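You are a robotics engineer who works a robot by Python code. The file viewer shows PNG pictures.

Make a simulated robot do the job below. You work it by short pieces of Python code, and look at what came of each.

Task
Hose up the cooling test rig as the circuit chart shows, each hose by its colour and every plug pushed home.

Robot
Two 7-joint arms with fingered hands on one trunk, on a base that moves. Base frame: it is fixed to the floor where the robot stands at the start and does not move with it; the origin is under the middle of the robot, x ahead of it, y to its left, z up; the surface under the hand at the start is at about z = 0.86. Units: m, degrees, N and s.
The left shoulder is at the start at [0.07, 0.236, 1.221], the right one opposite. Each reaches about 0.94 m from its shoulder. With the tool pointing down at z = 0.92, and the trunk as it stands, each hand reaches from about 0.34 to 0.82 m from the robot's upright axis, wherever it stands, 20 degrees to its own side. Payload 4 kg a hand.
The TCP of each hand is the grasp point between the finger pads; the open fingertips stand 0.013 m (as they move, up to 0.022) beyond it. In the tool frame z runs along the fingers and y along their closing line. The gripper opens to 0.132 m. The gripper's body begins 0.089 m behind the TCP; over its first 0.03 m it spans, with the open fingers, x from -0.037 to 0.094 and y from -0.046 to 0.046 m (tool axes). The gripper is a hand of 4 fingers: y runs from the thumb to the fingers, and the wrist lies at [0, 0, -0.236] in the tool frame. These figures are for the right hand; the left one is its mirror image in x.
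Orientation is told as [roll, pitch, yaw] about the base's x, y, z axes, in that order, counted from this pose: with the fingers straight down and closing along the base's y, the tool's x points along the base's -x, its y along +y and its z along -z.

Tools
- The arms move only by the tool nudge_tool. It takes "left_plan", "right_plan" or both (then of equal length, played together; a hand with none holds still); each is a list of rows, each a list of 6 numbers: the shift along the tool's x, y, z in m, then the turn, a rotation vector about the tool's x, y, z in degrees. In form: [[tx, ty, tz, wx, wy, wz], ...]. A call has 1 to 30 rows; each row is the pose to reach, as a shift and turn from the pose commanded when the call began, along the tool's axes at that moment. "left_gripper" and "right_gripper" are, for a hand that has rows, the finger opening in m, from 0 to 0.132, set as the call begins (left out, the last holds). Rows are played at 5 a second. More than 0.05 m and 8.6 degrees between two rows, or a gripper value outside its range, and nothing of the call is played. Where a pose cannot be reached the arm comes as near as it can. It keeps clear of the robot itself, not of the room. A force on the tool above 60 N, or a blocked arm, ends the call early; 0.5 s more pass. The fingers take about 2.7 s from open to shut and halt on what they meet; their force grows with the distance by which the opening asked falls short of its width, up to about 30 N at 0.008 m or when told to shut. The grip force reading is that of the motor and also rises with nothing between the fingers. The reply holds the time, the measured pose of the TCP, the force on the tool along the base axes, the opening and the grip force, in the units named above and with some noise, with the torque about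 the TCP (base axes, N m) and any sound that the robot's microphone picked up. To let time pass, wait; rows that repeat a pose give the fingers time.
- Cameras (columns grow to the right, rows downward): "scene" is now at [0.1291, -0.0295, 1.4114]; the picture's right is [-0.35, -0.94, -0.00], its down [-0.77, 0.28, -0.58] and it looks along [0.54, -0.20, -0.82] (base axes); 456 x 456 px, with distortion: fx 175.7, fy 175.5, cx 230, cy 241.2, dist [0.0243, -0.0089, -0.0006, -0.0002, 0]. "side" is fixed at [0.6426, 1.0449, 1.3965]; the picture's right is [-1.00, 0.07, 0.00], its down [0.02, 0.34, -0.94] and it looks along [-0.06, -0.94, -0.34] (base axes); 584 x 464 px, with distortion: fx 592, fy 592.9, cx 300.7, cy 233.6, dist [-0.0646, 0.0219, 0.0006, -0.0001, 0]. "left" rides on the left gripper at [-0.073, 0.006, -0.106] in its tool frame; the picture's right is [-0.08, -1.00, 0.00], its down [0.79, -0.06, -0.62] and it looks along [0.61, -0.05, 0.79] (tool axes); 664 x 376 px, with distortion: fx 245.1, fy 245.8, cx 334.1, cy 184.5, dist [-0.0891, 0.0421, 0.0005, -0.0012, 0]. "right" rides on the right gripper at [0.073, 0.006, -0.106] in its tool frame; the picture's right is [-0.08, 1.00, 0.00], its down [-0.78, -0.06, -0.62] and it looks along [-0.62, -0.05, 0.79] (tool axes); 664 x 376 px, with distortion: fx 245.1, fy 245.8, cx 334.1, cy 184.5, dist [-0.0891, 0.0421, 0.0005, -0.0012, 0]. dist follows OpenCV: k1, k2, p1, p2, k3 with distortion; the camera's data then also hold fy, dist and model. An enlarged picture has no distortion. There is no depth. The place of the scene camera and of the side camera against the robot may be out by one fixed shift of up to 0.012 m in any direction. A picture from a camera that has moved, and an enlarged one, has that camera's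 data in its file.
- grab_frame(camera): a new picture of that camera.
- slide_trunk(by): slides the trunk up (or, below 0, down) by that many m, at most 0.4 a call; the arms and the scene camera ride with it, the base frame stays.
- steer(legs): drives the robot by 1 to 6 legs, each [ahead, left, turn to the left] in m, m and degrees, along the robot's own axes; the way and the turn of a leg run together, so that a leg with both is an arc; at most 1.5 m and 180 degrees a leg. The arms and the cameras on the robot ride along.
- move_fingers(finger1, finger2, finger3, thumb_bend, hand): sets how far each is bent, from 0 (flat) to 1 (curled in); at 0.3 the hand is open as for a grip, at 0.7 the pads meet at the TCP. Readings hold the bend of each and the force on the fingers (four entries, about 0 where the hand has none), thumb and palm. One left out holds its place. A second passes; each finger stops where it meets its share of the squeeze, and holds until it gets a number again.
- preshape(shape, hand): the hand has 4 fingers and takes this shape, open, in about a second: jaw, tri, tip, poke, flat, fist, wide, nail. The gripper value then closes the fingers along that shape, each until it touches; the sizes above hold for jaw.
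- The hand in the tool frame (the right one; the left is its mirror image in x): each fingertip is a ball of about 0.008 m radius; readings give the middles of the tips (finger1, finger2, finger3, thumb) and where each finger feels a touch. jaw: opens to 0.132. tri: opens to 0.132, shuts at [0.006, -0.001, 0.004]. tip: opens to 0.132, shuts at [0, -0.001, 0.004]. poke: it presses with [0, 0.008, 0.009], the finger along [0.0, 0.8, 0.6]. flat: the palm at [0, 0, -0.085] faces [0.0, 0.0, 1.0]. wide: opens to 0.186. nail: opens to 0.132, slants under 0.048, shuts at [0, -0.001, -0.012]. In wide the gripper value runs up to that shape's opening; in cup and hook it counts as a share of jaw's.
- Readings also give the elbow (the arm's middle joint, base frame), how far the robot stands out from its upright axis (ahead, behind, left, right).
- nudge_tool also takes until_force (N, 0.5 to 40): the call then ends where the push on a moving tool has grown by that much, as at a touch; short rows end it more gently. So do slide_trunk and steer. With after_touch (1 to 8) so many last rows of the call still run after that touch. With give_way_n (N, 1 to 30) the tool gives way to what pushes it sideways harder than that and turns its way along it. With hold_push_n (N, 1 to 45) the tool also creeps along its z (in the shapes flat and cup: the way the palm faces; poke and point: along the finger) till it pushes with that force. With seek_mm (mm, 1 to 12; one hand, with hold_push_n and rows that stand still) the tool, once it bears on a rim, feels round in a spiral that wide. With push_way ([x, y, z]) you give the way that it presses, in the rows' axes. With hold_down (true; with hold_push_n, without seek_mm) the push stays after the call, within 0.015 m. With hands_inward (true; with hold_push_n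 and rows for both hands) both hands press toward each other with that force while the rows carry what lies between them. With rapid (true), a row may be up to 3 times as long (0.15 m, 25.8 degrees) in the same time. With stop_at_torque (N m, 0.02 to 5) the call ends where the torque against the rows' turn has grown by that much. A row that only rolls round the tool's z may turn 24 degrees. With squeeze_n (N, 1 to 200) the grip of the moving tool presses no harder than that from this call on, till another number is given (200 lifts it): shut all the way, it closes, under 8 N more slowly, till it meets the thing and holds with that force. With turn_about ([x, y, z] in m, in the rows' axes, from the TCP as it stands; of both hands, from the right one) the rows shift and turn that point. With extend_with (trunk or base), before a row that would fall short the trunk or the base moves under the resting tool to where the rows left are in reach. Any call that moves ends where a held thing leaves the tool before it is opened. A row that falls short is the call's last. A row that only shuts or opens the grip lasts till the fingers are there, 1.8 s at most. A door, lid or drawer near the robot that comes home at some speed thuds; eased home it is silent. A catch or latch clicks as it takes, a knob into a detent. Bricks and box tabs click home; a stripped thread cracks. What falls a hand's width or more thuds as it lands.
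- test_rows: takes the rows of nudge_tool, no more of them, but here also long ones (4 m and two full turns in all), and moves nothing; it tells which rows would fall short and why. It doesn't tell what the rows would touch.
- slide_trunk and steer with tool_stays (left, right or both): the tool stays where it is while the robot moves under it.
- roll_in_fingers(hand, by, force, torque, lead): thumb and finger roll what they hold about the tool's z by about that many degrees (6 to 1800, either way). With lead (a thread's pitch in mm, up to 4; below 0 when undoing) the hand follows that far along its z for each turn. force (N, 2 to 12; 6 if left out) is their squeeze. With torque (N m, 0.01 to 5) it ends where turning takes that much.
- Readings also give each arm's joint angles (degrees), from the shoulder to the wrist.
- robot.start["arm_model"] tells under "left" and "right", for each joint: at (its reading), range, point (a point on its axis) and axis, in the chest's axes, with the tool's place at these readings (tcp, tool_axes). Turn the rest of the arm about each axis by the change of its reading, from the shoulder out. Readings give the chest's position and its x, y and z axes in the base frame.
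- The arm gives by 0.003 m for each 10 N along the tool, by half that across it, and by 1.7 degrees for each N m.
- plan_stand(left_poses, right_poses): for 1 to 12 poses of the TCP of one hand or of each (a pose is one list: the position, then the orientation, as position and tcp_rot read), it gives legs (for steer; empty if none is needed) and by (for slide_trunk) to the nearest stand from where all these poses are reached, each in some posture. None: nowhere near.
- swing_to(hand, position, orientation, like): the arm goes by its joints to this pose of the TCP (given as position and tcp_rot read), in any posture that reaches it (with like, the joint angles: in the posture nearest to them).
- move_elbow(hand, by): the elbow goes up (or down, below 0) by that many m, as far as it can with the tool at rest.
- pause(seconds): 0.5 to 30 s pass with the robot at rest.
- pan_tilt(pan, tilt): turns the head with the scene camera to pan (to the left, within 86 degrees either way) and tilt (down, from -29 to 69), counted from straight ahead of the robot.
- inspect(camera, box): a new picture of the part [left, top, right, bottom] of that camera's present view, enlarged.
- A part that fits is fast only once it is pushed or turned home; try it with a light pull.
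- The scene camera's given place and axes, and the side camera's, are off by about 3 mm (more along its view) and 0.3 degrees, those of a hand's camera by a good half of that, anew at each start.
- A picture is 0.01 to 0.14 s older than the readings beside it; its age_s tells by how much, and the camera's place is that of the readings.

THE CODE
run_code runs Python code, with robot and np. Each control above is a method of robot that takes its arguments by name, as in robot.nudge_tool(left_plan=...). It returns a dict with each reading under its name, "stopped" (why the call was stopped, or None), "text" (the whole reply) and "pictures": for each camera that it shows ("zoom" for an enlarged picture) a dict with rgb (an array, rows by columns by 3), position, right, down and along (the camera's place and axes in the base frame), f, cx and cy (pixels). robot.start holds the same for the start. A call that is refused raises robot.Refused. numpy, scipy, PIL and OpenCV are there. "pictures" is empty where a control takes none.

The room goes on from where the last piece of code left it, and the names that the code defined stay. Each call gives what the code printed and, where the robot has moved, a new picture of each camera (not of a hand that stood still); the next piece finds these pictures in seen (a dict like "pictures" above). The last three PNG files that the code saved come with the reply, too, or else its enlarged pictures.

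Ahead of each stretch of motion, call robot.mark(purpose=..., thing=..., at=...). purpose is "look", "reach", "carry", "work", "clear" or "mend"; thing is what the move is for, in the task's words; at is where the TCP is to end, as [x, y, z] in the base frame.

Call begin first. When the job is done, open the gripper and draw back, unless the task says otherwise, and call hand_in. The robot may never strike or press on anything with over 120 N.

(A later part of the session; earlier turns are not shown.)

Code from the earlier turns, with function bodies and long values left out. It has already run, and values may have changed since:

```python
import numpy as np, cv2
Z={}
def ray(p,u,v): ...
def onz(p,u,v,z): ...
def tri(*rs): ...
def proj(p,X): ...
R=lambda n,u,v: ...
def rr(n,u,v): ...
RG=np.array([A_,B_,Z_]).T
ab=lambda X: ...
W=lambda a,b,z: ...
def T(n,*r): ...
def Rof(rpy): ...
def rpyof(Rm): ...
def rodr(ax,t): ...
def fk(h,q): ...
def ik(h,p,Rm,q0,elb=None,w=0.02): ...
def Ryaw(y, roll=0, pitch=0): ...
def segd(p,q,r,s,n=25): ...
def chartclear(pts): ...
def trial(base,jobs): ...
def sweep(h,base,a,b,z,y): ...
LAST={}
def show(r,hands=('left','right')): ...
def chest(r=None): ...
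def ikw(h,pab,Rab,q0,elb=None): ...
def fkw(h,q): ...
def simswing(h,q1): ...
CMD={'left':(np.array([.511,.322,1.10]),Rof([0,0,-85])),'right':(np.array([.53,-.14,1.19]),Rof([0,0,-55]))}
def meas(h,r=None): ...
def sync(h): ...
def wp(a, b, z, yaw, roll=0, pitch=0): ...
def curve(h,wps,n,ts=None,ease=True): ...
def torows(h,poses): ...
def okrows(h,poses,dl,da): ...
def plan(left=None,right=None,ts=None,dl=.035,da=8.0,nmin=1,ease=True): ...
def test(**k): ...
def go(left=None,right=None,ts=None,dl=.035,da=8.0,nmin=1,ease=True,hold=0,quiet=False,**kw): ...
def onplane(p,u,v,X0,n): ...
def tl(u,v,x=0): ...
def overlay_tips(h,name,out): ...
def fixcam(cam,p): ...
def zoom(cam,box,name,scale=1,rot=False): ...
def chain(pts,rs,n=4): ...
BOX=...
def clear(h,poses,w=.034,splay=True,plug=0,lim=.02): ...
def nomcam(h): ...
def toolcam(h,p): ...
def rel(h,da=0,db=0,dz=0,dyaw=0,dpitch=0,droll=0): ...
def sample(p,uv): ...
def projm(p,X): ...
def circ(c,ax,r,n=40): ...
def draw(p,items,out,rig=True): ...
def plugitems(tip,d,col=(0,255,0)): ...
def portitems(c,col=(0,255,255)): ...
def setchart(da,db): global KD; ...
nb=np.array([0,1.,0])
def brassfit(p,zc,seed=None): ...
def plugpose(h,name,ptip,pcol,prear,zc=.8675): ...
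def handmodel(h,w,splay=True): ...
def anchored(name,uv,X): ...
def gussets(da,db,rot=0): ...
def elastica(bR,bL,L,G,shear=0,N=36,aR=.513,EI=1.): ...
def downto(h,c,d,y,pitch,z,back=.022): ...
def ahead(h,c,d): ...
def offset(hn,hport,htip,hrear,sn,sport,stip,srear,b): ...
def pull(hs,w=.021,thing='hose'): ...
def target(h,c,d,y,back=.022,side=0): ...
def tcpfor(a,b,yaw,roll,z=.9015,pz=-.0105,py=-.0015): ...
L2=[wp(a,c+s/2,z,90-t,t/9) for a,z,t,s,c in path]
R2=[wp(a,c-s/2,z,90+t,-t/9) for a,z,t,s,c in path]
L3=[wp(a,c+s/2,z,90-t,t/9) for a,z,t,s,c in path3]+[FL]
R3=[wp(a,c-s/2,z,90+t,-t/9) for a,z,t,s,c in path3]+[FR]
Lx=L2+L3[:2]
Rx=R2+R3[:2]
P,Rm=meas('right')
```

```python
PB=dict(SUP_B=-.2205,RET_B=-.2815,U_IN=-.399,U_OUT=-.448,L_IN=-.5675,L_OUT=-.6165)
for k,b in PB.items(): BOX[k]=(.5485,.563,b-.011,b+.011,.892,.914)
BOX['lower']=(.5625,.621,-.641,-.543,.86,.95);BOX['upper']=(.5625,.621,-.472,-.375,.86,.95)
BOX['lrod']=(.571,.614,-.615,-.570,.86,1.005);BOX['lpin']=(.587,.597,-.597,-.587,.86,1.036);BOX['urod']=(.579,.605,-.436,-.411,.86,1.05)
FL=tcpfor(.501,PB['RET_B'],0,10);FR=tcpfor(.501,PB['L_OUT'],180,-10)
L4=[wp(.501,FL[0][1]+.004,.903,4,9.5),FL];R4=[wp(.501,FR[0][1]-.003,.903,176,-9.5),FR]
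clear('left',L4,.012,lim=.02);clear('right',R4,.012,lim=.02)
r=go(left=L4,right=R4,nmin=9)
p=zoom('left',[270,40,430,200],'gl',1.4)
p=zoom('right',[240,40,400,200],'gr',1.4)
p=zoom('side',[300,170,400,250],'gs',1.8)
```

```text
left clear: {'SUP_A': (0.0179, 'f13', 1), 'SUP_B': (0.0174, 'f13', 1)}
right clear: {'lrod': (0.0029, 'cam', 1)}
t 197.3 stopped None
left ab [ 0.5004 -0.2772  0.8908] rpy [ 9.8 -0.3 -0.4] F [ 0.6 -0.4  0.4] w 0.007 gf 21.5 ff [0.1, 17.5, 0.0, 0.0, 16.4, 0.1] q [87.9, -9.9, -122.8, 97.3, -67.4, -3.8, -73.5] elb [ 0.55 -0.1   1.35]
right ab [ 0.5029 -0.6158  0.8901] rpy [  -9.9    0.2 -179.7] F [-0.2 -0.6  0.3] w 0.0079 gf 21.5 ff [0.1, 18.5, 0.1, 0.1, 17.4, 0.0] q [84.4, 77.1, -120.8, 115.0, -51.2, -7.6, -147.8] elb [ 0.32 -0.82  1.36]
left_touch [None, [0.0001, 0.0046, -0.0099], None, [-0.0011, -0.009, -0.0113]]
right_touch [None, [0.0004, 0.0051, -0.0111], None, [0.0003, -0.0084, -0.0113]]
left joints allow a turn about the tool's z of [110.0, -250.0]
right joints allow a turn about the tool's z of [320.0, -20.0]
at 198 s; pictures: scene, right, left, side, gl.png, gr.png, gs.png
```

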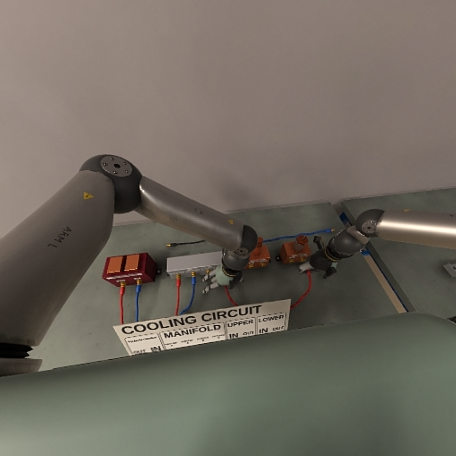

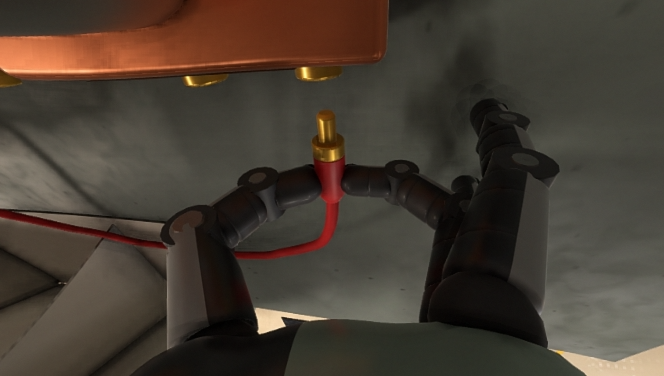

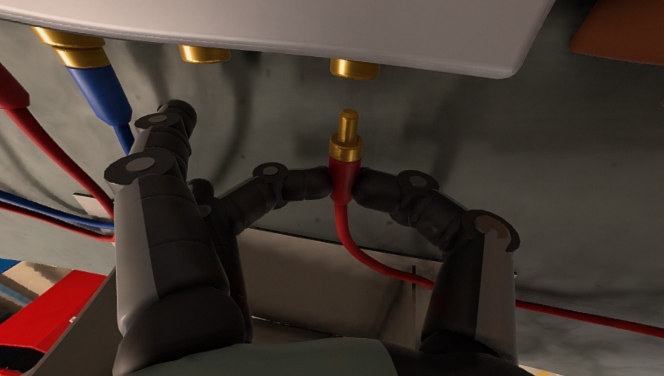

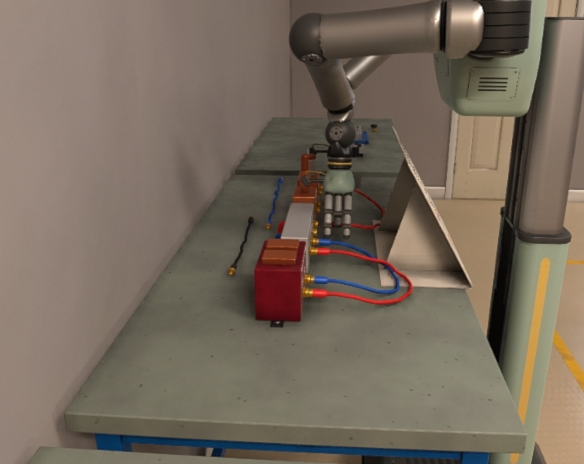

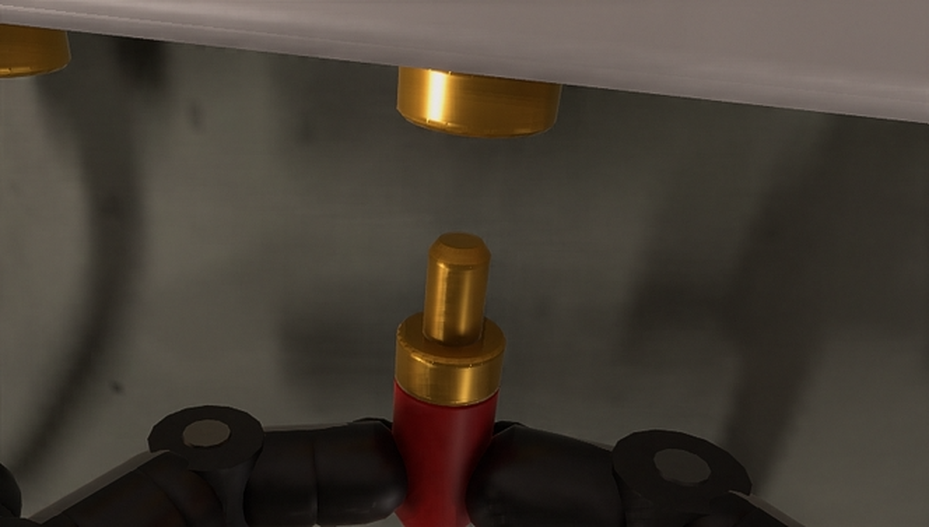

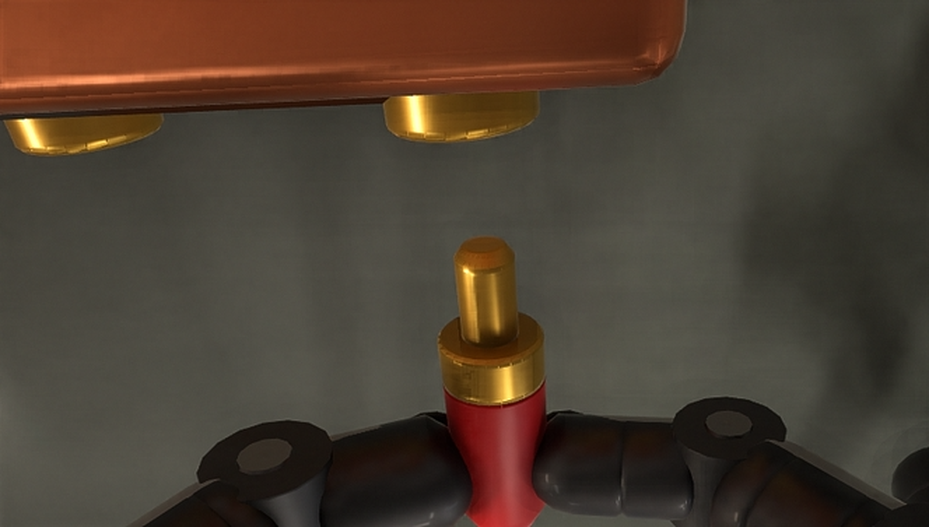

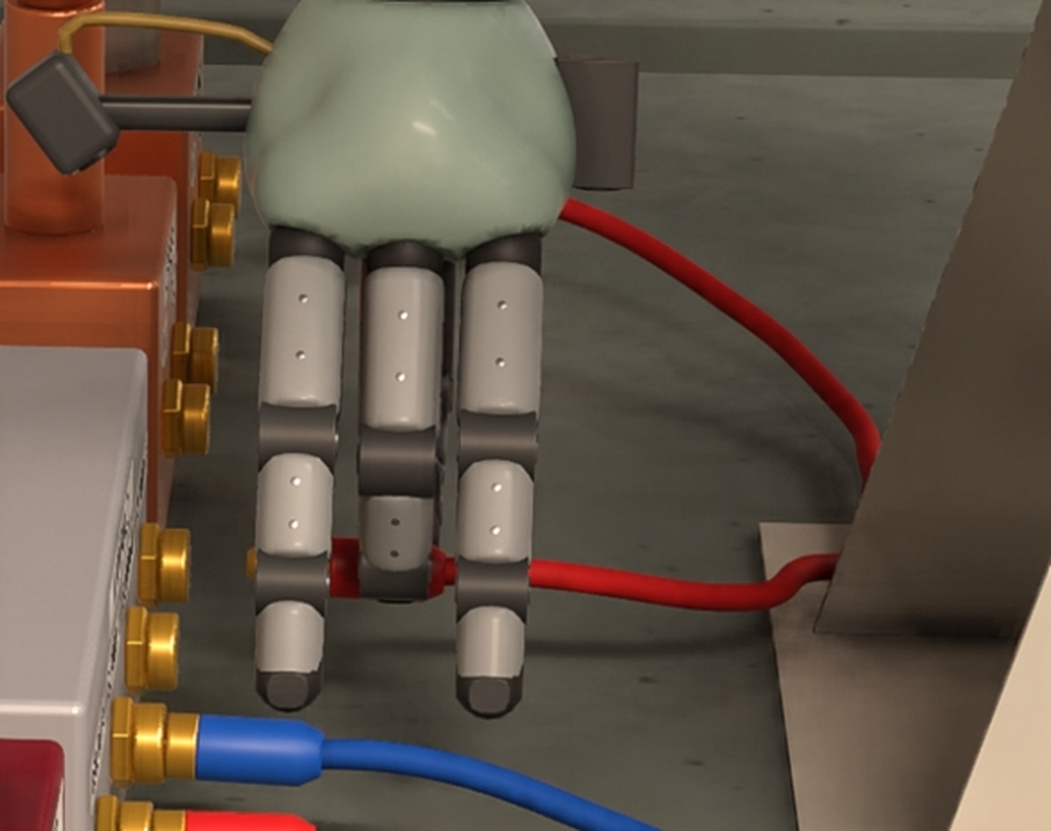

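```python
p=zoom('left',[280,50,420,215],'gl',1.6)
p=zoom('right',[260,50,400,215],'gr',1.6)
p=zoom('scene',[290,240,340,290],'sc2',1.8)
```

```text
at 198 s; pictures: gl.png, gr.png, sc2.png
```

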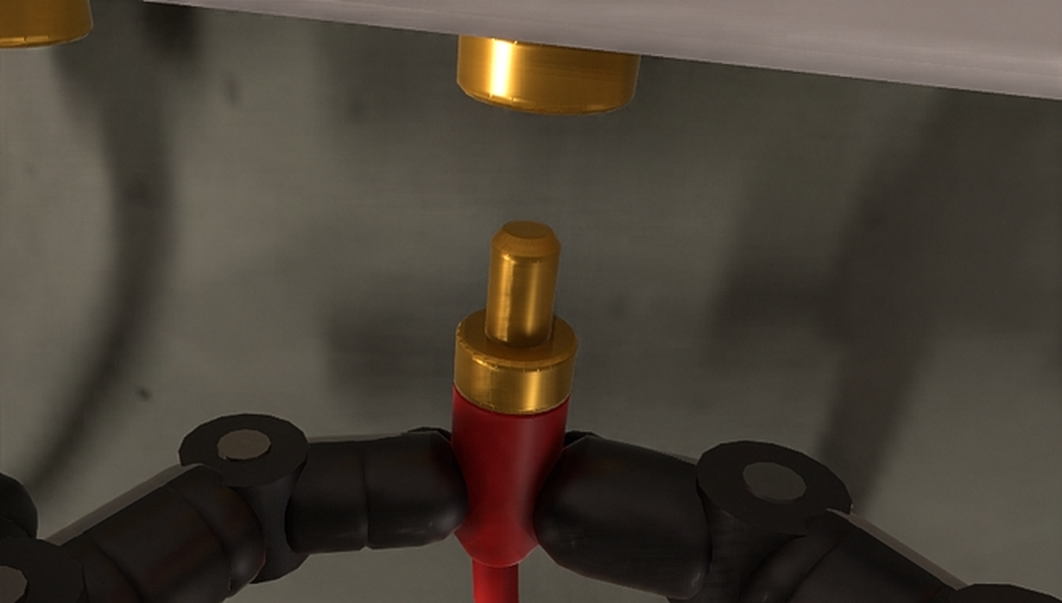

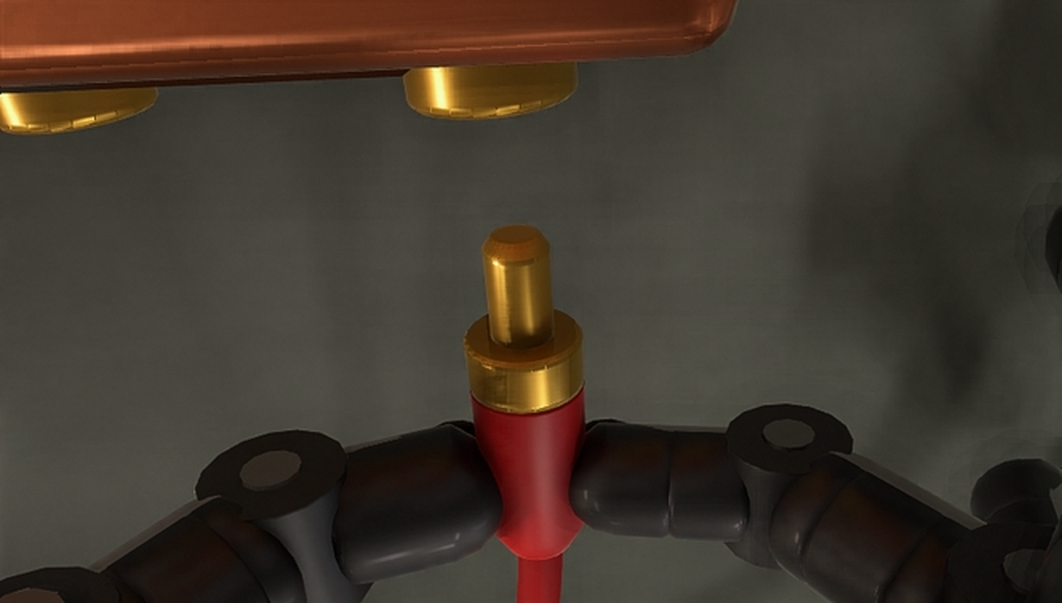

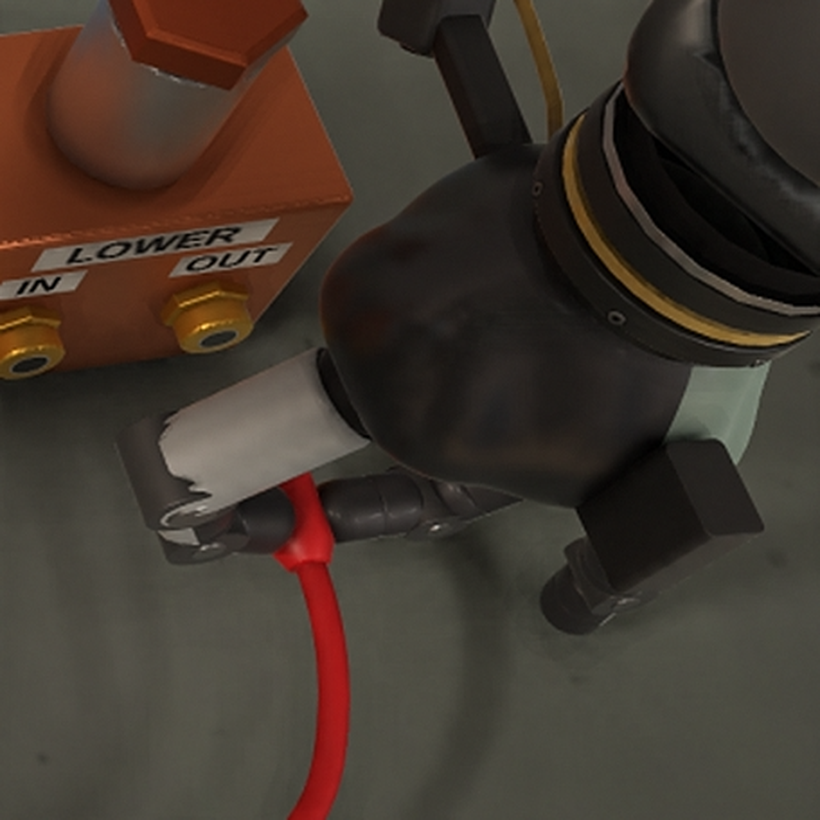

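```python
oL=offset('gl',(547,92),(525,231),(498,549),'gs',(189,565),(246,564),(447,570),PB['RET_B'])
def plugtool(h,name,ptip,pcol,prear,colL,colR):
    p=Z[name];t=toolcam(h,p)
    rs=[ray(t,*q) for q in (ptip,pcol,prear)]
    o=rs[0][0];a=np.arccos(np.clip(ray(t,*colL)[1]@ray(t,*colR)[1]/np.linalg.norm(ray(t,*colL)[1])/np.linalg.norm(ray(t,*colR)[1]),-1,1))
    dist=.0075/np.sin(a/2);dc=rs[1][1]/np.linalg.norm(rs[1][1]);c=o+dist*dc
    print(h,'collar by size',c)
    for zt in(-.009,-.011,-.013):
        X=[o+d*(zt-o[2])/d[2] for o,d in rs];print(zt,X[0],X[1],X[2],round(np.linalg.norm(X[0]-X[2]),4))
plugtool('left','gl',(525,231),(517,338),(498,549),(456,333),(577,344))
plugtool('right','gr',(515,236),(523,338),(538,542),(465,341),(582,334))
P,Rm=meas('left');print('left tip in tool',Rm.T@(np.array([.548,PB['RET_B'],.9015])+oL[0]-P))
print('ports by hand cam',ab(onz(Z['gl'],547,92,.9015)),ab(onz(Z['gr'],492,99,.9015)))
```

```text
shift [-0.0019  0.0002  0.0005] tip-port [-0.0142  0.0006  0.001 ] res 0.0004 yaw 1.5 noseup 1.0 len 0.049
left collar by size [-0.0207 -0.001  -0.0102]
-0.009 [-0.0339 -0.0005 -0.009 ] [-0.0201 -0.0011 -0.009 ] [ 0.0153 -0.0021 -0.009 ] 0.0492
-0.011 [-0.0347 -0.0003 -0.011 ] [-0.0212 -0.0009 -0.011 ] [ 0.0135 -0.0019 -0.011 ] 0.0482
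-0.013 [-0.0354 -0.0001 -0.013 ] [-0.0222 -0.0007 -0.013 ] [ 0.0118 -0.0017 -0.013 ] 0.0472
right collar by size [ 0.0188 -0.0002 -0.0062]
-0.009 [ 0.0334  0.0003 -0.009 ] [ 0.0203  0.     -0.009 ] [-0.0136 -0.001  -0.009 ] 0.047
-0.011 [ 0.0342  0.0005 -0.011 ] [ 0.0214  0.0002 -0.011 ] [-0.0118 -0.0008 -0.011 ] 0.0461
-0.013 [ 0.035   0.0006 -0.013 ] [ 0.0224  0.0003 -0.013 ] [-0.0101 -0.0006 -0.013 ] 0.0451
left tip in tool [-0.0335 -0.0014 -0.0119]
ports by hand cam [ 0.55   -0.2818  0.9015] [ 0.5508 -0.6174  0.9015]
at 198 s; pictures: none, as the robot has not moved
```

```python
t=ab(onz(Z['gr'],515,236,.901));rr=ab(onz(Z['gr'],538,546,.9005));pp=ab(onz(Z['gr'],492,99,.9015))
oR=t-pp;yR=np.degrees(np.arctan2(t[1]-rr[1],t[0]-rr[0]));print('right',oR,yR,np.linalg.norm(t-rr))
for h in('left','right'): print(h,'meas-cmd',meas(h)[0]-CMD[h][0],rpyof(meas(h)[1])-rpyof(CMD[h][1]))
```

```text
right [-0.0153 -0.0009 -0.0005] -1.5330179509446036 0.049220374208221035
left meas-cmd [-0.0006  0.001  -0.0006] [-0.2    -0.3    -0.3815]
right meas-cmd [ 0.0019  0.0003 -0.0008] [   0.1       0.2    -359.6815]
at 198 s; pictures: none, as the robot has not moved
```

```python
robot.mark(purpose='work',thing='push the long red hose plugs home in RETURN B and Lower OUT',at=list(W(.527,-.279,.890)))
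r=go(left=[rel('left',.007,.0002,-.0007,-1.3),rel('left',.0177,.0002,-.0007,-1.3)],right=[rel('right',.007,0,.0004,1.3),rel('right',.0188,0,.0004,1.3)],ts=[.45,1],nmin=7,until_force=5)
p=zoom('left',[280,50,420,215],'gl',1.3)
p=zoom('right',[260,50,400,215],'gr',1.3)
p=zoom('scene',[280,225,350,295],'sc2',1.6)
```

```text
t 199.9 stopped stopped in row 7 (right hand): the force on the tool changed by as much as was asked; the commanded pose now lies on the row's line, as far along as the tool got
left ab [ 0.5175 -0.2781  0.8907] rpy [ 9.9 -0.1 -1.5] F [-1.5 -0.9 -0.3] w 0.0068 gf 22.0 ff [0.0, 17.5, 0.1, 0.1, 17.3, 0.1] q [88.3, -9.8, -123.4, 94.6, -66.8, -2.5, -77.2] elb [ 0.55 -0.1   1.36]
right ab [ 0.5179 -0.6164  0.8913] rpy [ -10.1    0.  -178.5] F [0.5 0.7 0.1] w 0.0074 gf 22.4 ff [0.1, 18.4, 0.0, 0.0, 16.9, 0.0] q [84.3, 74.9, -119.9, 112.4, -51.8, -5.8, -148.8] elb [ 0.33 -0.81  1.36]
left_touch [None, [-0.0003, 0.0051, -0.01], None, [0.0008, -0.0096, -0.01]]
right_touch [None, [-0.0006, 0.0049, -0.011], None, [0.0001, -0.0091, -0.01]]
left joints allow a turn about the tool's z of [100.0, -250.0]
right joints allow a turn about the tool's z of [320.0, -20.0]
stopped in row 7 (right hand) the force on the tool changed by as much as was asked; the commanded pose now lies on the row's line, as far along as the tool got
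at 200 s; pictures: scene, right, left, side, gl.png, gr.png, sc2.png
```

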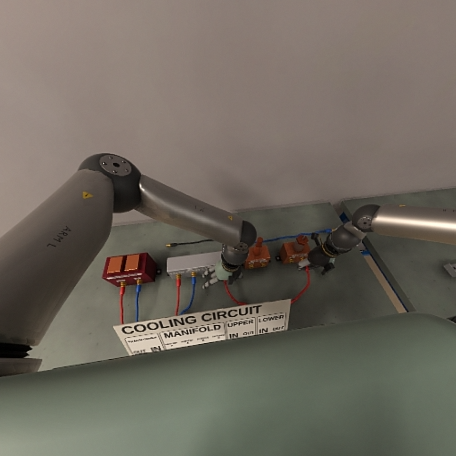

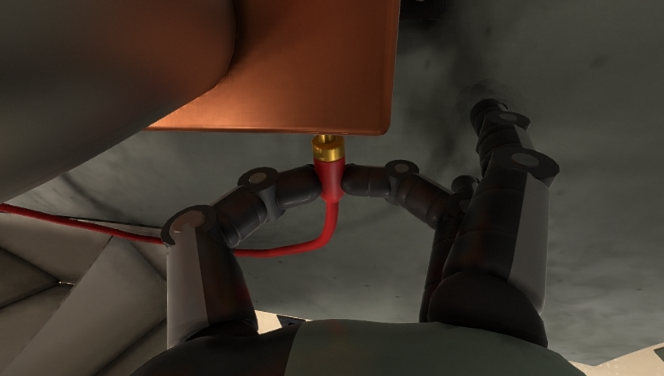

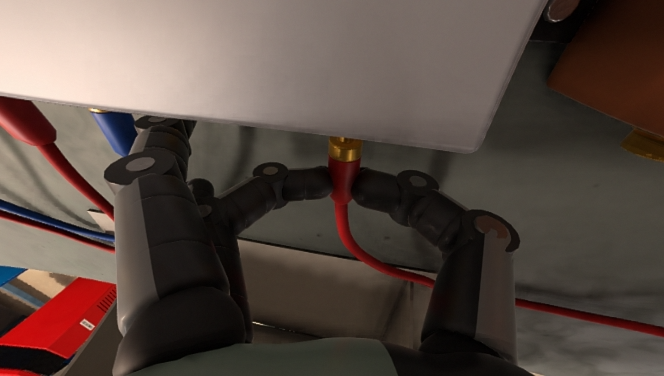

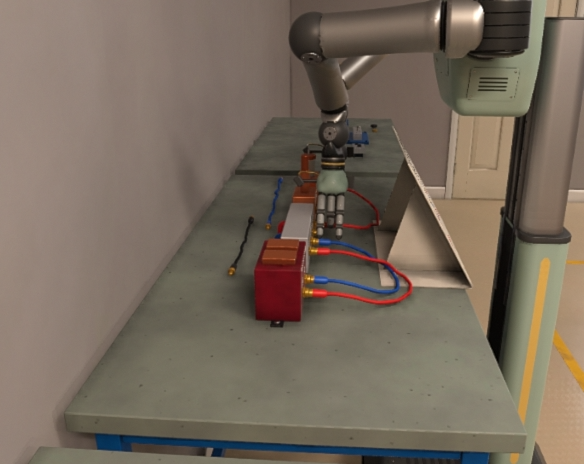

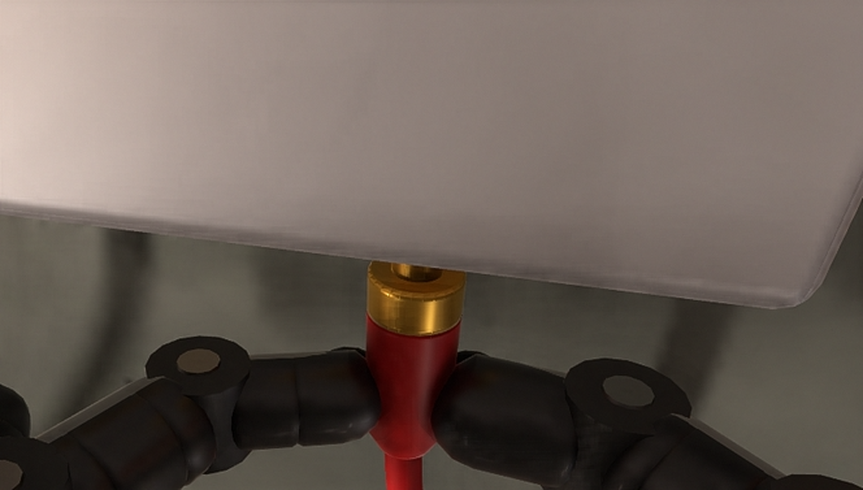

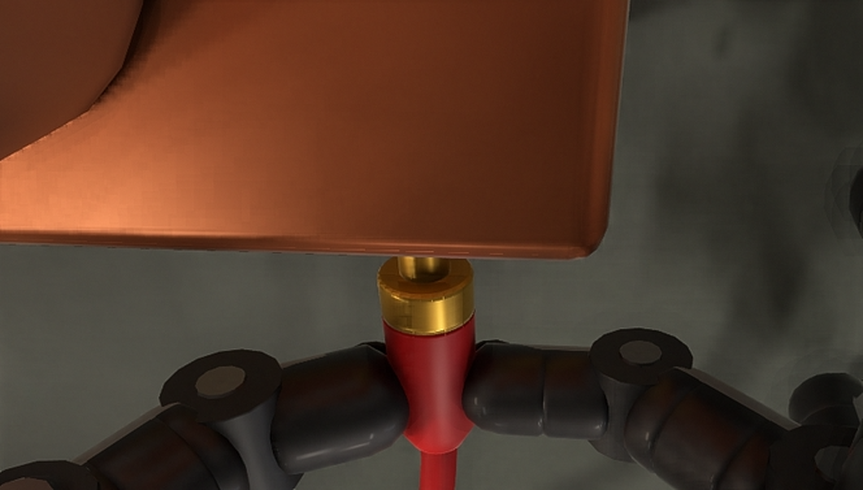

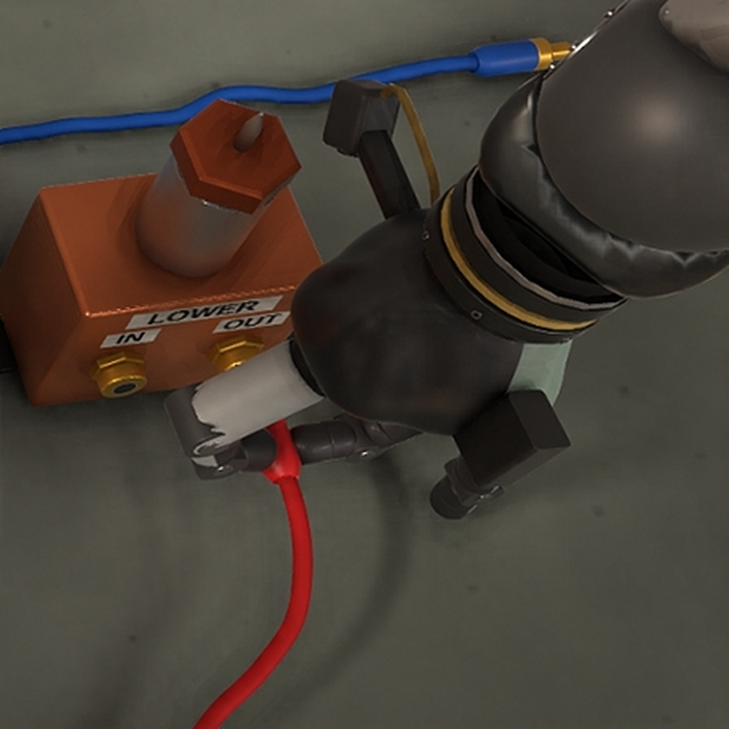

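```python
for n,px in dict(SUP_B=(177,650),RET_B=(189,565),U_IN=(209,420),U_OUT=(217,358),L_IN=(233,235),L_OUT=(240,183)).items():
    print(n,onplane(Z['gs'],*px,[0,PB[n],0],nb))
ps=anchored('sc2',(124,387),[.548,PB['L_IN'],.9015])
X,e=tri(ray(ps,289,477),ray(Z['gr'],437,444));print('rear',ab(X),e)
P,Rm=meas('right');print('rear in tool',Rm.T@(ab(X)-P))
p=zoom('side',[300,170,360,240],'gs2',1.8)
p=zoom('scene',[295,245,325,275],'sc3',1.6)
```

```text
SUP_B [ 0.5488 -0.2205  0.906 ]
RET_B [ 0.5489 -0.2815  0.9058]
U_IN [ 0.5493 -0.399   0.9049]
U_OUT [ 0.5493 -0.448   0.9066]
L_IN [ 0.5499 -0.5675  0.9063]
L_OUT [ 0.5499 -0.6165  0.908 ]
rear [ 0.5029 -0.6179  0.9005] [0.0015358934630690805, 0.001535893463068801]
rear in tool [-0.015  -0.0005 -0.0092]
at 200 s; pictures: gs2.png, sc3.png
```

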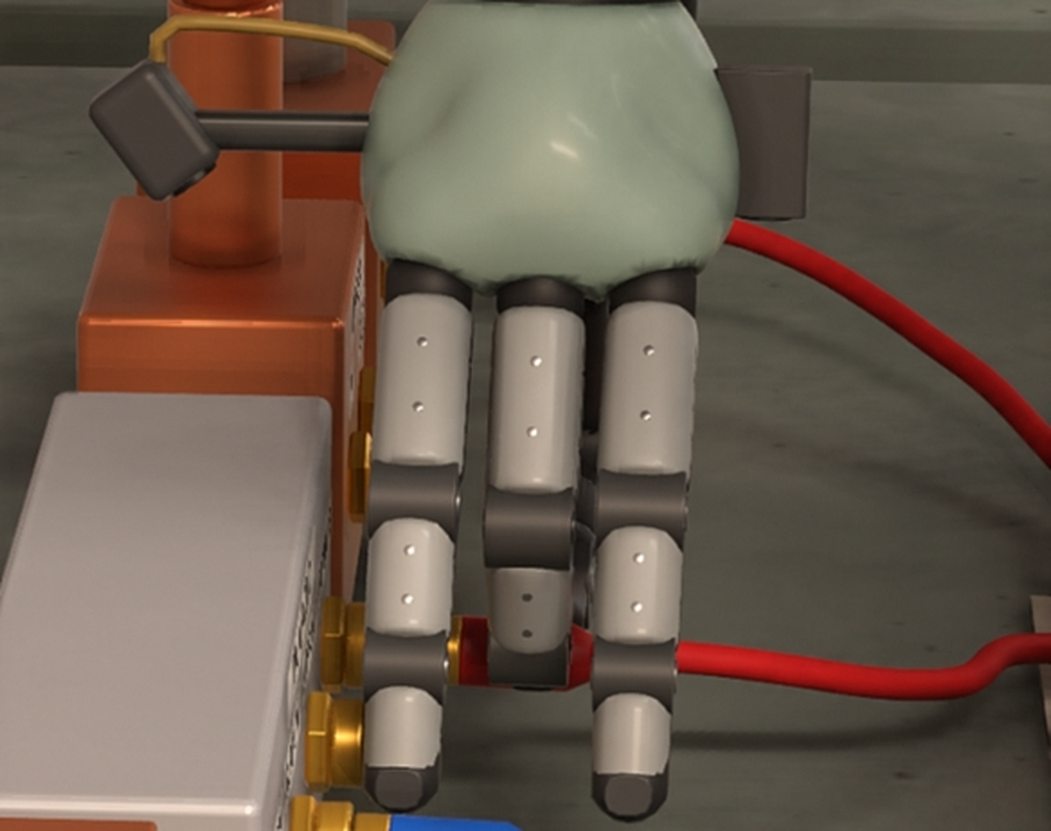

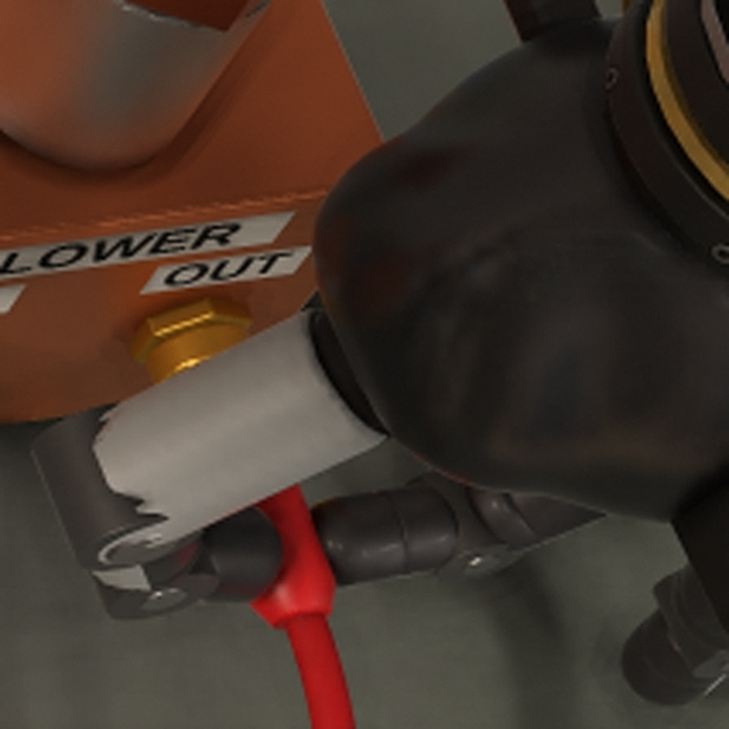

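```python
r=go(right=[rel('right',-.0002,.0007,-.0018),rel('right',.0045,.0007,-.0018)],ts=[.45,1],nmin=6,until_force=5)
```

```text
t 201.6 stopped None
right ab [ 0.5213 -0.6147  0.8894] rpy [ -10.1   -0.1 -178.5] F [-3.  -0.6 -0.8] w 0.0073 gf 21.3 ff [0.0, 18.9, 0.0, 0.1, 16.5, 0.1] q [84.1, 74.3, -119.7, 111.9, -51.8, -5.6, -148.5] elb [ 0.33 -0.81  1.36]
left_touch [None, [0.0, 0.0051, -0.0099], None, [0.001, -0.0088, -0.0102]]
right_touch [None, [0.0011, 0.0056, -0.0096], None, [-0.0003, -0.0099, -0.0099]]
right joints allow a turn about the tool's z of [320.0, -20.0]
at 202 s; pictures: scene, side
```

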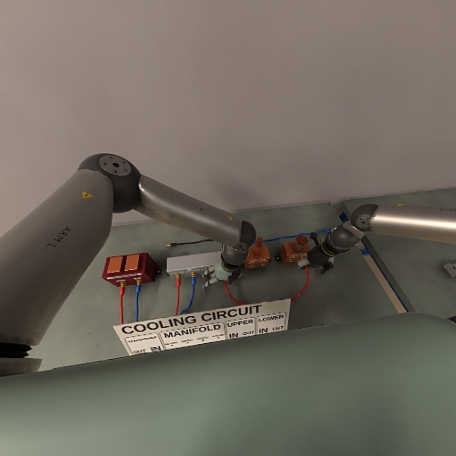

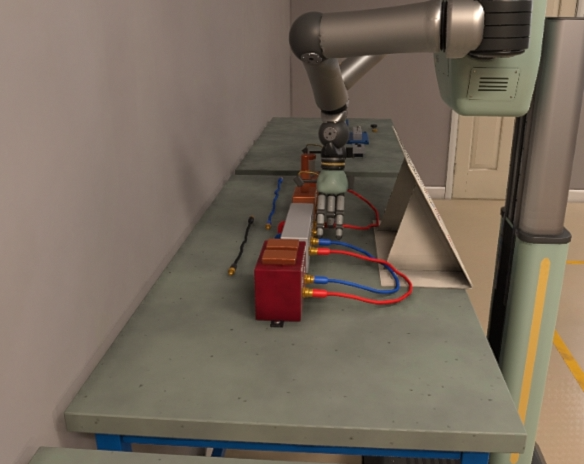

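```python
p=zoom('right',[260,50,400,215],'gr',1.3)
print(CMD['left'][0],CMD['right'][0],LAST['left_wrist_force'],LAST['right_wrist_force'])
```

```text
[ 0.5175 -0.2781  0.8907] [ 0.5224 -0.6157  0.8895] [-1.4, 0.1, 0.5] [-3.1, -0.2, -0.8]
at 202 s; pictures: gr.png
```

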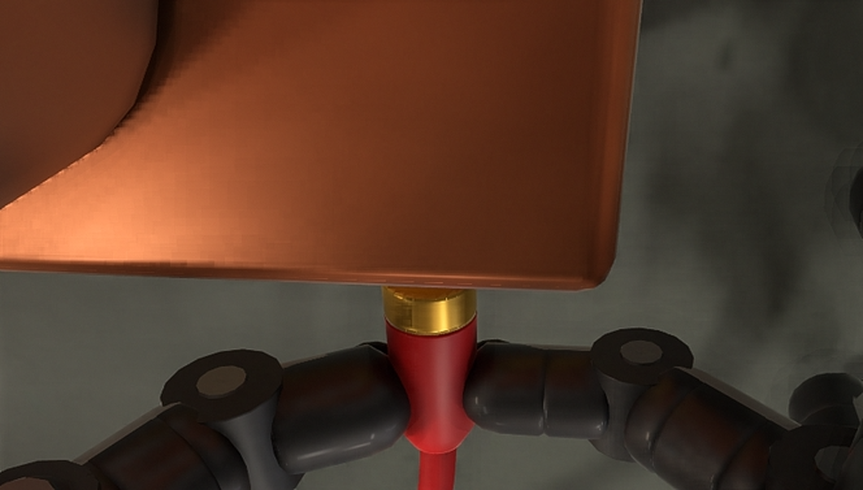

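```python
r=go(left=[rel('left',.0155,0,-.0008)],right=[rel('right',.014,0.0003,0)],nmin=6,hold=1,until_force=15)
print(r['text'][-400:])
p=zoom('side',[300,190,360,250],'gs2',1.5)
p=zoom('scene',[290,240,330,280],'sc3',1.6)
```

```text
t 203.5 stopped None
left ab [ 0.5247 -0.2782  0.89  ] rpy [ 9.9 -0.1 -1.7] F [-13.9   2.3   2.3] w 0.0069 gf 21.9 ff [0.8, 19.4, 0.1, 0.0, 18.3, 0.1] q [88.3, -9.7, -123.7, 92.4, -66.3, -1.2, -79.6] elb [ 0.55 -0.1   1.36]
right ab [ 0.5262 -0.6156  0.8907] rpy [ -10.    -0.4 -178.4] F [-14.5  -1.6   0.8] w 0.0073 gf 22.1 ff [0.1, 19.3, 0.0, 0.0, 17.1, 0.0] q [83.9, 72.5, -119.2, 109.7, -52.2, -4.2, -148.5] elb [ 0.34 -0.81  1.36]
left_touch [[-0.0245, 0.0693, -0.0063], [-0.0008, 0.0048, -0.01], None, [0.0009, -0.0091, -0.0104]]
right_touch [None, [0.0004, 0.0047, -0.0097], None, [-0.0001, -0.009, -0.0104]]
left joints allow a turn about the tool's z of [100.0, -260.0]
right joints allow a turn about the tool's z of [320.0, -20.0]
turn about the tool's z of: [100.0, -260.0]
right joints allow a turn about the tool's z of: [320.0, -20.0]
trunk travel left (down, up): [-0.863, 0.077]
robot x, y, heading: [0.1056, -0.2675, -8.4]
stands out: [0.485, 0.288, 0.299, 0.637]
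chest position: [0.1047, -0.2683, 1.3834]
chest axes: [[0.9897, -0.1431, 0.0013], [0.1431, 0.9897, 0.002], [-0.0016, -0.0018, 1.0]]
head pan, tilt: [-8.0, 57.9]
at 203 s; pictures: scene, right, left, side, gs2.png, sc3.png
```

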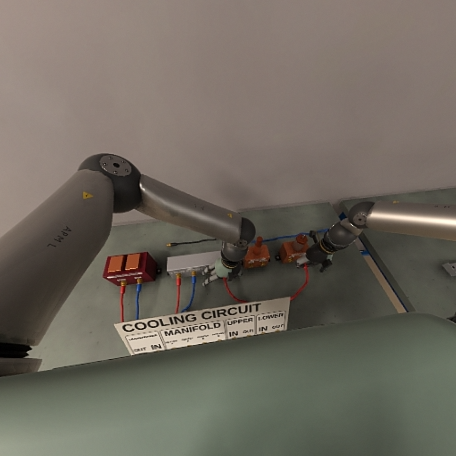

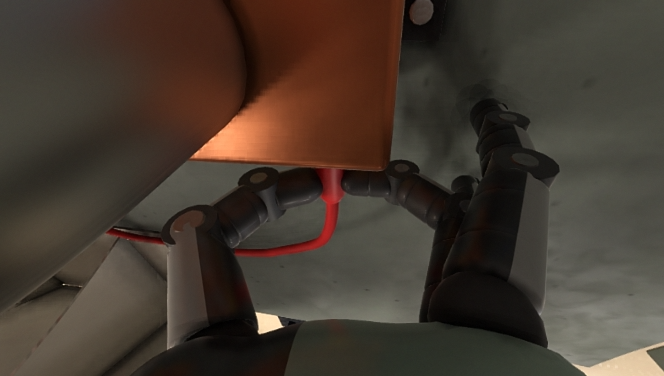

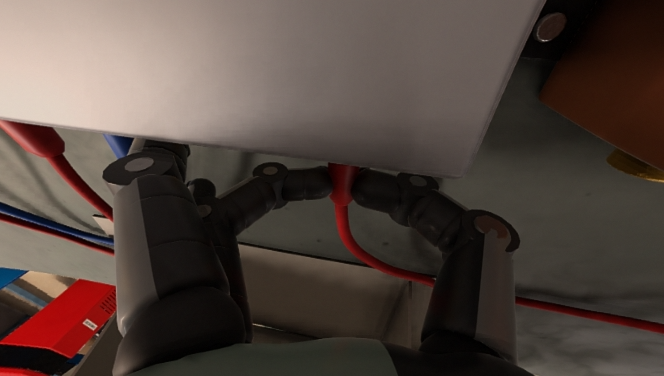

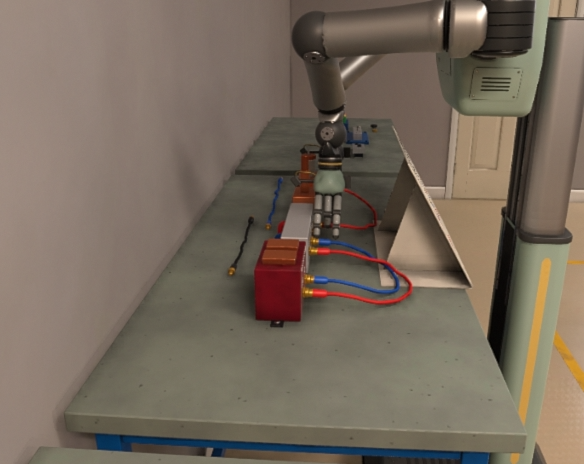

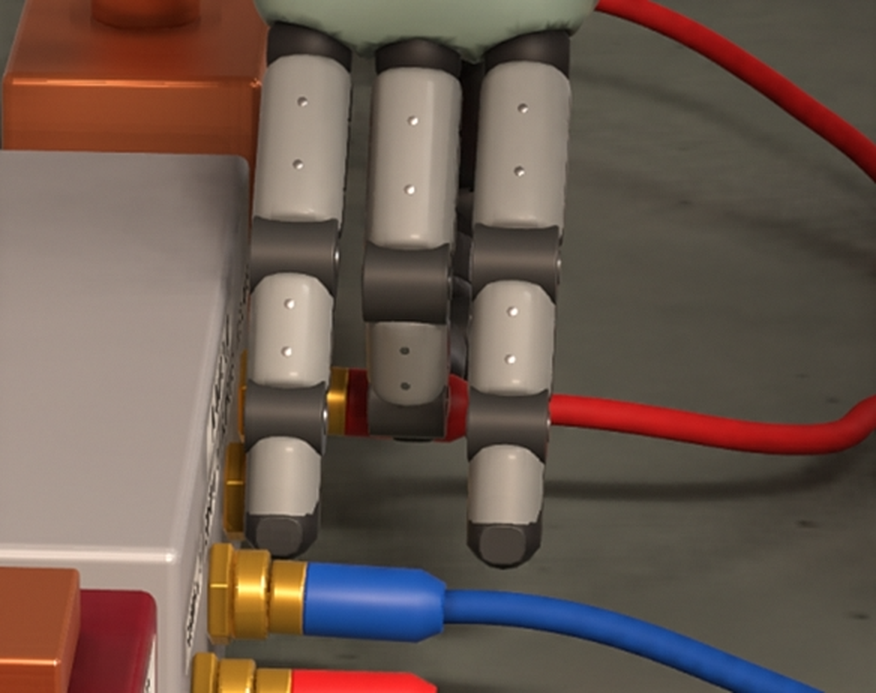

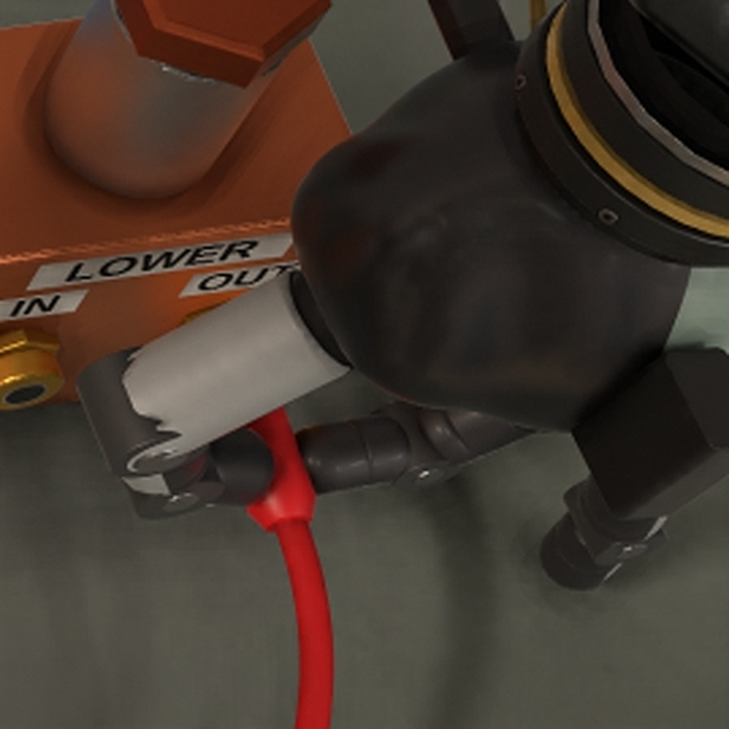

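```python
r=go(left=[rel('left',.0045,0,0)],right=[rel('right',.0055,0,0)],nmin=4,hold=1,until_force=10)
print([l for l in r['text'].split('\n') if 'eard' in l or 'ound' in l])
p=zoom('side',[300,190,360,250],'gs2',1.5)
```

```text
t 204.7 stopped None
left ab [ 0.5282 -0.2787  0.8909] rpy [10.   0.1 -1.8] F [-16.3   0.9   3. ] w 0.0069 gf 21.6 ff [0.7, 20.0, 0.0, 0.1, 18.9, 0.0] q [88.4, -9.7, -123.8, 91.7, -66.2, -0.7, -80.4] elb [ 0.55 -0.1   1.36]
right ab [ 0.5333 -0.6154  0.8913] rpy [ -10.1   -0.3 -178.4] F [-14.9  -1.8   3.6] w 0.0073 gf 21.8 ff [0.0, 19.0, 0.0, 0.0, 19.4, 0.0] q [83.9, 71.9, -118.9, 108.7, -52.3, -3.6, -148.6] elb [ 0.35 -0.81  1.35]
left_touch [[-0.0226, 0.0693, -0.0065], [-0.0014, 0.0049, -0.01], None, [0.0011, -0.0089, -0.0101]]
right_touch [None, [0.0006, 0.0052, -0.0092], None, [-0.0016, -0.0075, -0.0095]]
left joints allow a turn about the tool's z of [100.0, -260.0]
right joints allow a turn about the tool's z of [320.0, -20.0]
heard snap, snap
['heard: snap, snap']
at 205 s; pictures: scene, right, left, side, gs2.png
```

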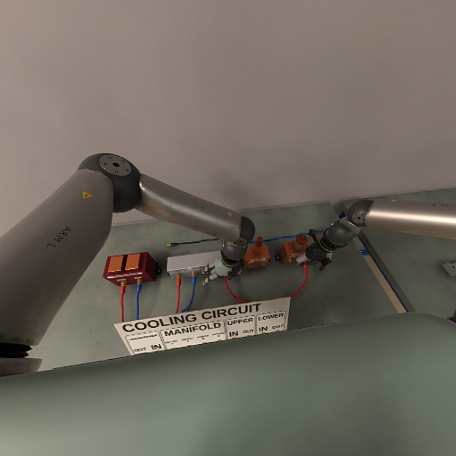

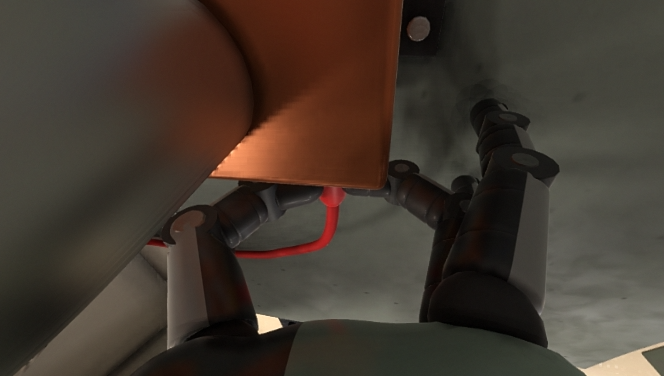

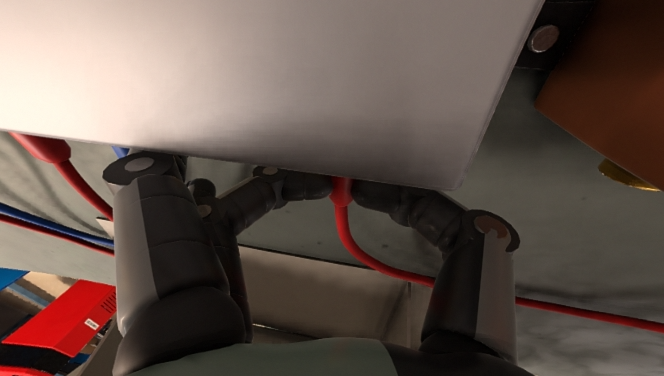

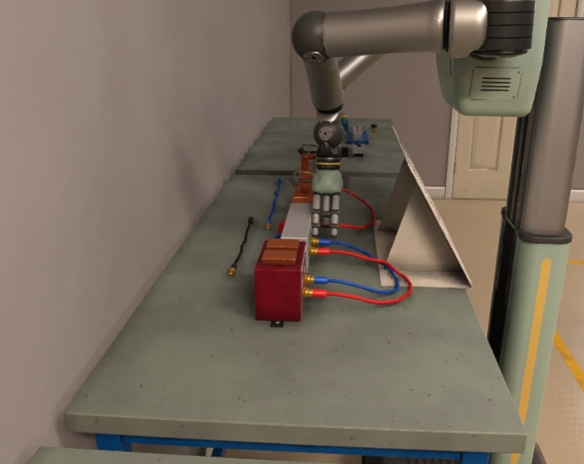

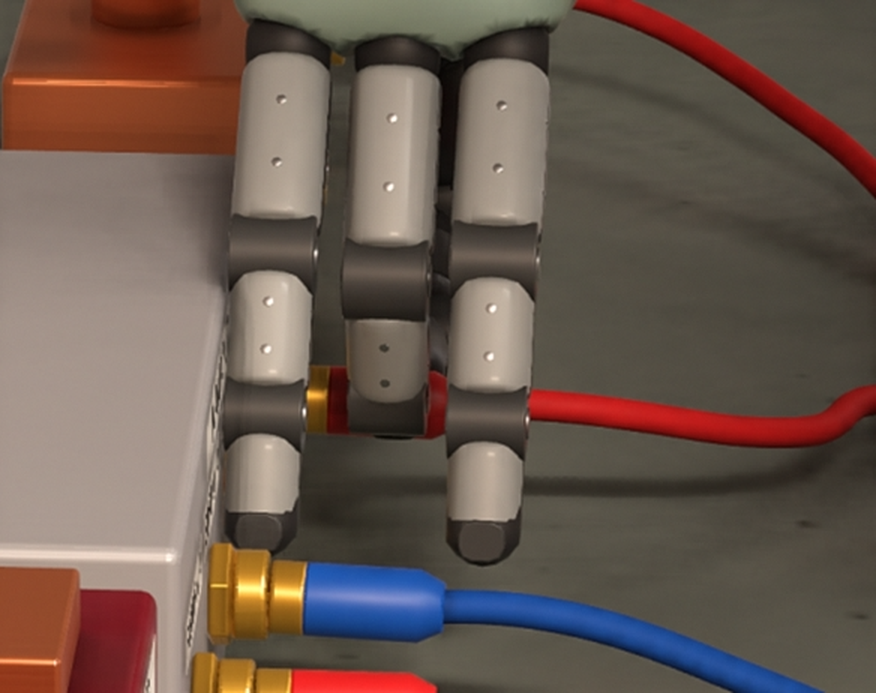

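```python
robot.mark(purpose='work',thing='light pull on the long red hose plugs',at=list(W(.526,-.279,.890)))
ok=pull(['left','right']);print(ok)
```

```text
t 206.1 stopped None
left ab [ 0.5273 -0.2766  0.8915] rpy [10.  -0.3 -1.5] F [ 3.7 -1.4  1.5] w 0.0069 gf 22.2 ff [0.1, 19.1, 0.1, 0.1, 20.4, 0.0] q [88.5, -9.6, -123.4, 93.4, -66.7, -1.9, -78.6] elb [ 0.55 -0.09  1.36]
right ab [ 0.5323 -0.6158  0.8897] rpy [ -10.1   -0.  -178.4] F [ 1.9 -1.1  1.4] w 0.0074 gf 21.3 ff [0.0, 19.5, 0.0, 0.0, 18.5, 0.1] q [83.9, 73.3, -118.8, 110.4, -52.1, -4.8, -148.6] elb [ 0.34 -0.81  1.36]
left_mean force [3.15, -1.42, 1.73]
left_touch [None, [-0.001, 0.0046, -0.01], None, [0.001, -0.0088, -0.0099]]
right_mean force [0.91, -1.08, 0.76]
right_touch [None, [0.0005, 0.0052, -0.0094], None, [-0.0017, -0.0077, -0.0099]]
left joints allow a turn about the tool's z of [100.0, -250.0]
right joints allow a turn about the tool's z of [320.0, -20.0]
pull {'left': np.float64(3.3206374573822135), 'right': np.float64(1.0550394688992295)}
False
at 206 s; pictures: scene, side
```

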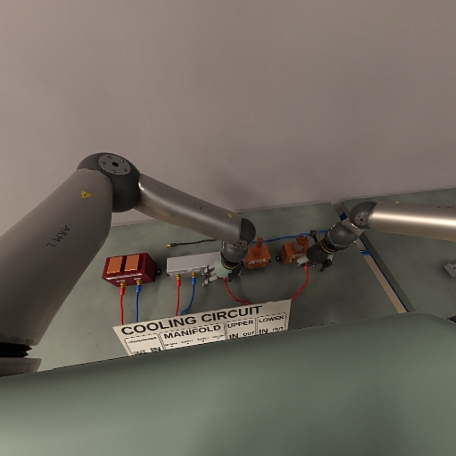

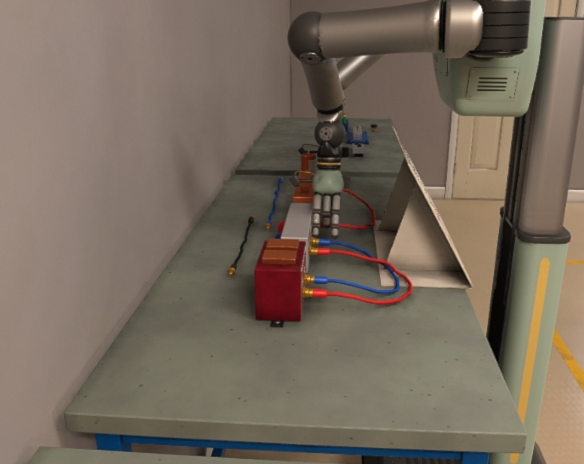

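```python
r=go(right=[rel('right',-.002,0,0)],nmin=1,hold=2)
print(ab(r['right_mean force']))
```

```text
t 207.0 stopped None
right ab [ 0.532  -0.6157  0.89  ] rpy [ -10.1    0.1 -178.5] F [ 6.3 -1.5  0.6] w 0.0067 gf 22.2 ff [0.0, 19.6, 0.0, 0.0, 18.2, 0.0] q [83.9, 73.5, -118.7, 110.7, -52.0, -5.0, -148.5] elb [ 0.34 -0.81  1.35]
left_mean force [3.55, -1.18, 1.87]
left_touch [None, [-0.0009, 0.0044, -0.0097], None, [0.001, -0.0096, -0.0103]]
right_mean force [6.13, -2.75, -0.35]
right_touch [None, [0.0013, 0.0061, -0.0087], None, [-0.0009, -0.0083, -0.0085]]
right joints allow a turn about the tool's z of [320.0, -20.0]
[ 6.4602 -1.8455 -0.35  ]
at 207 s; pictures: scene, side
```

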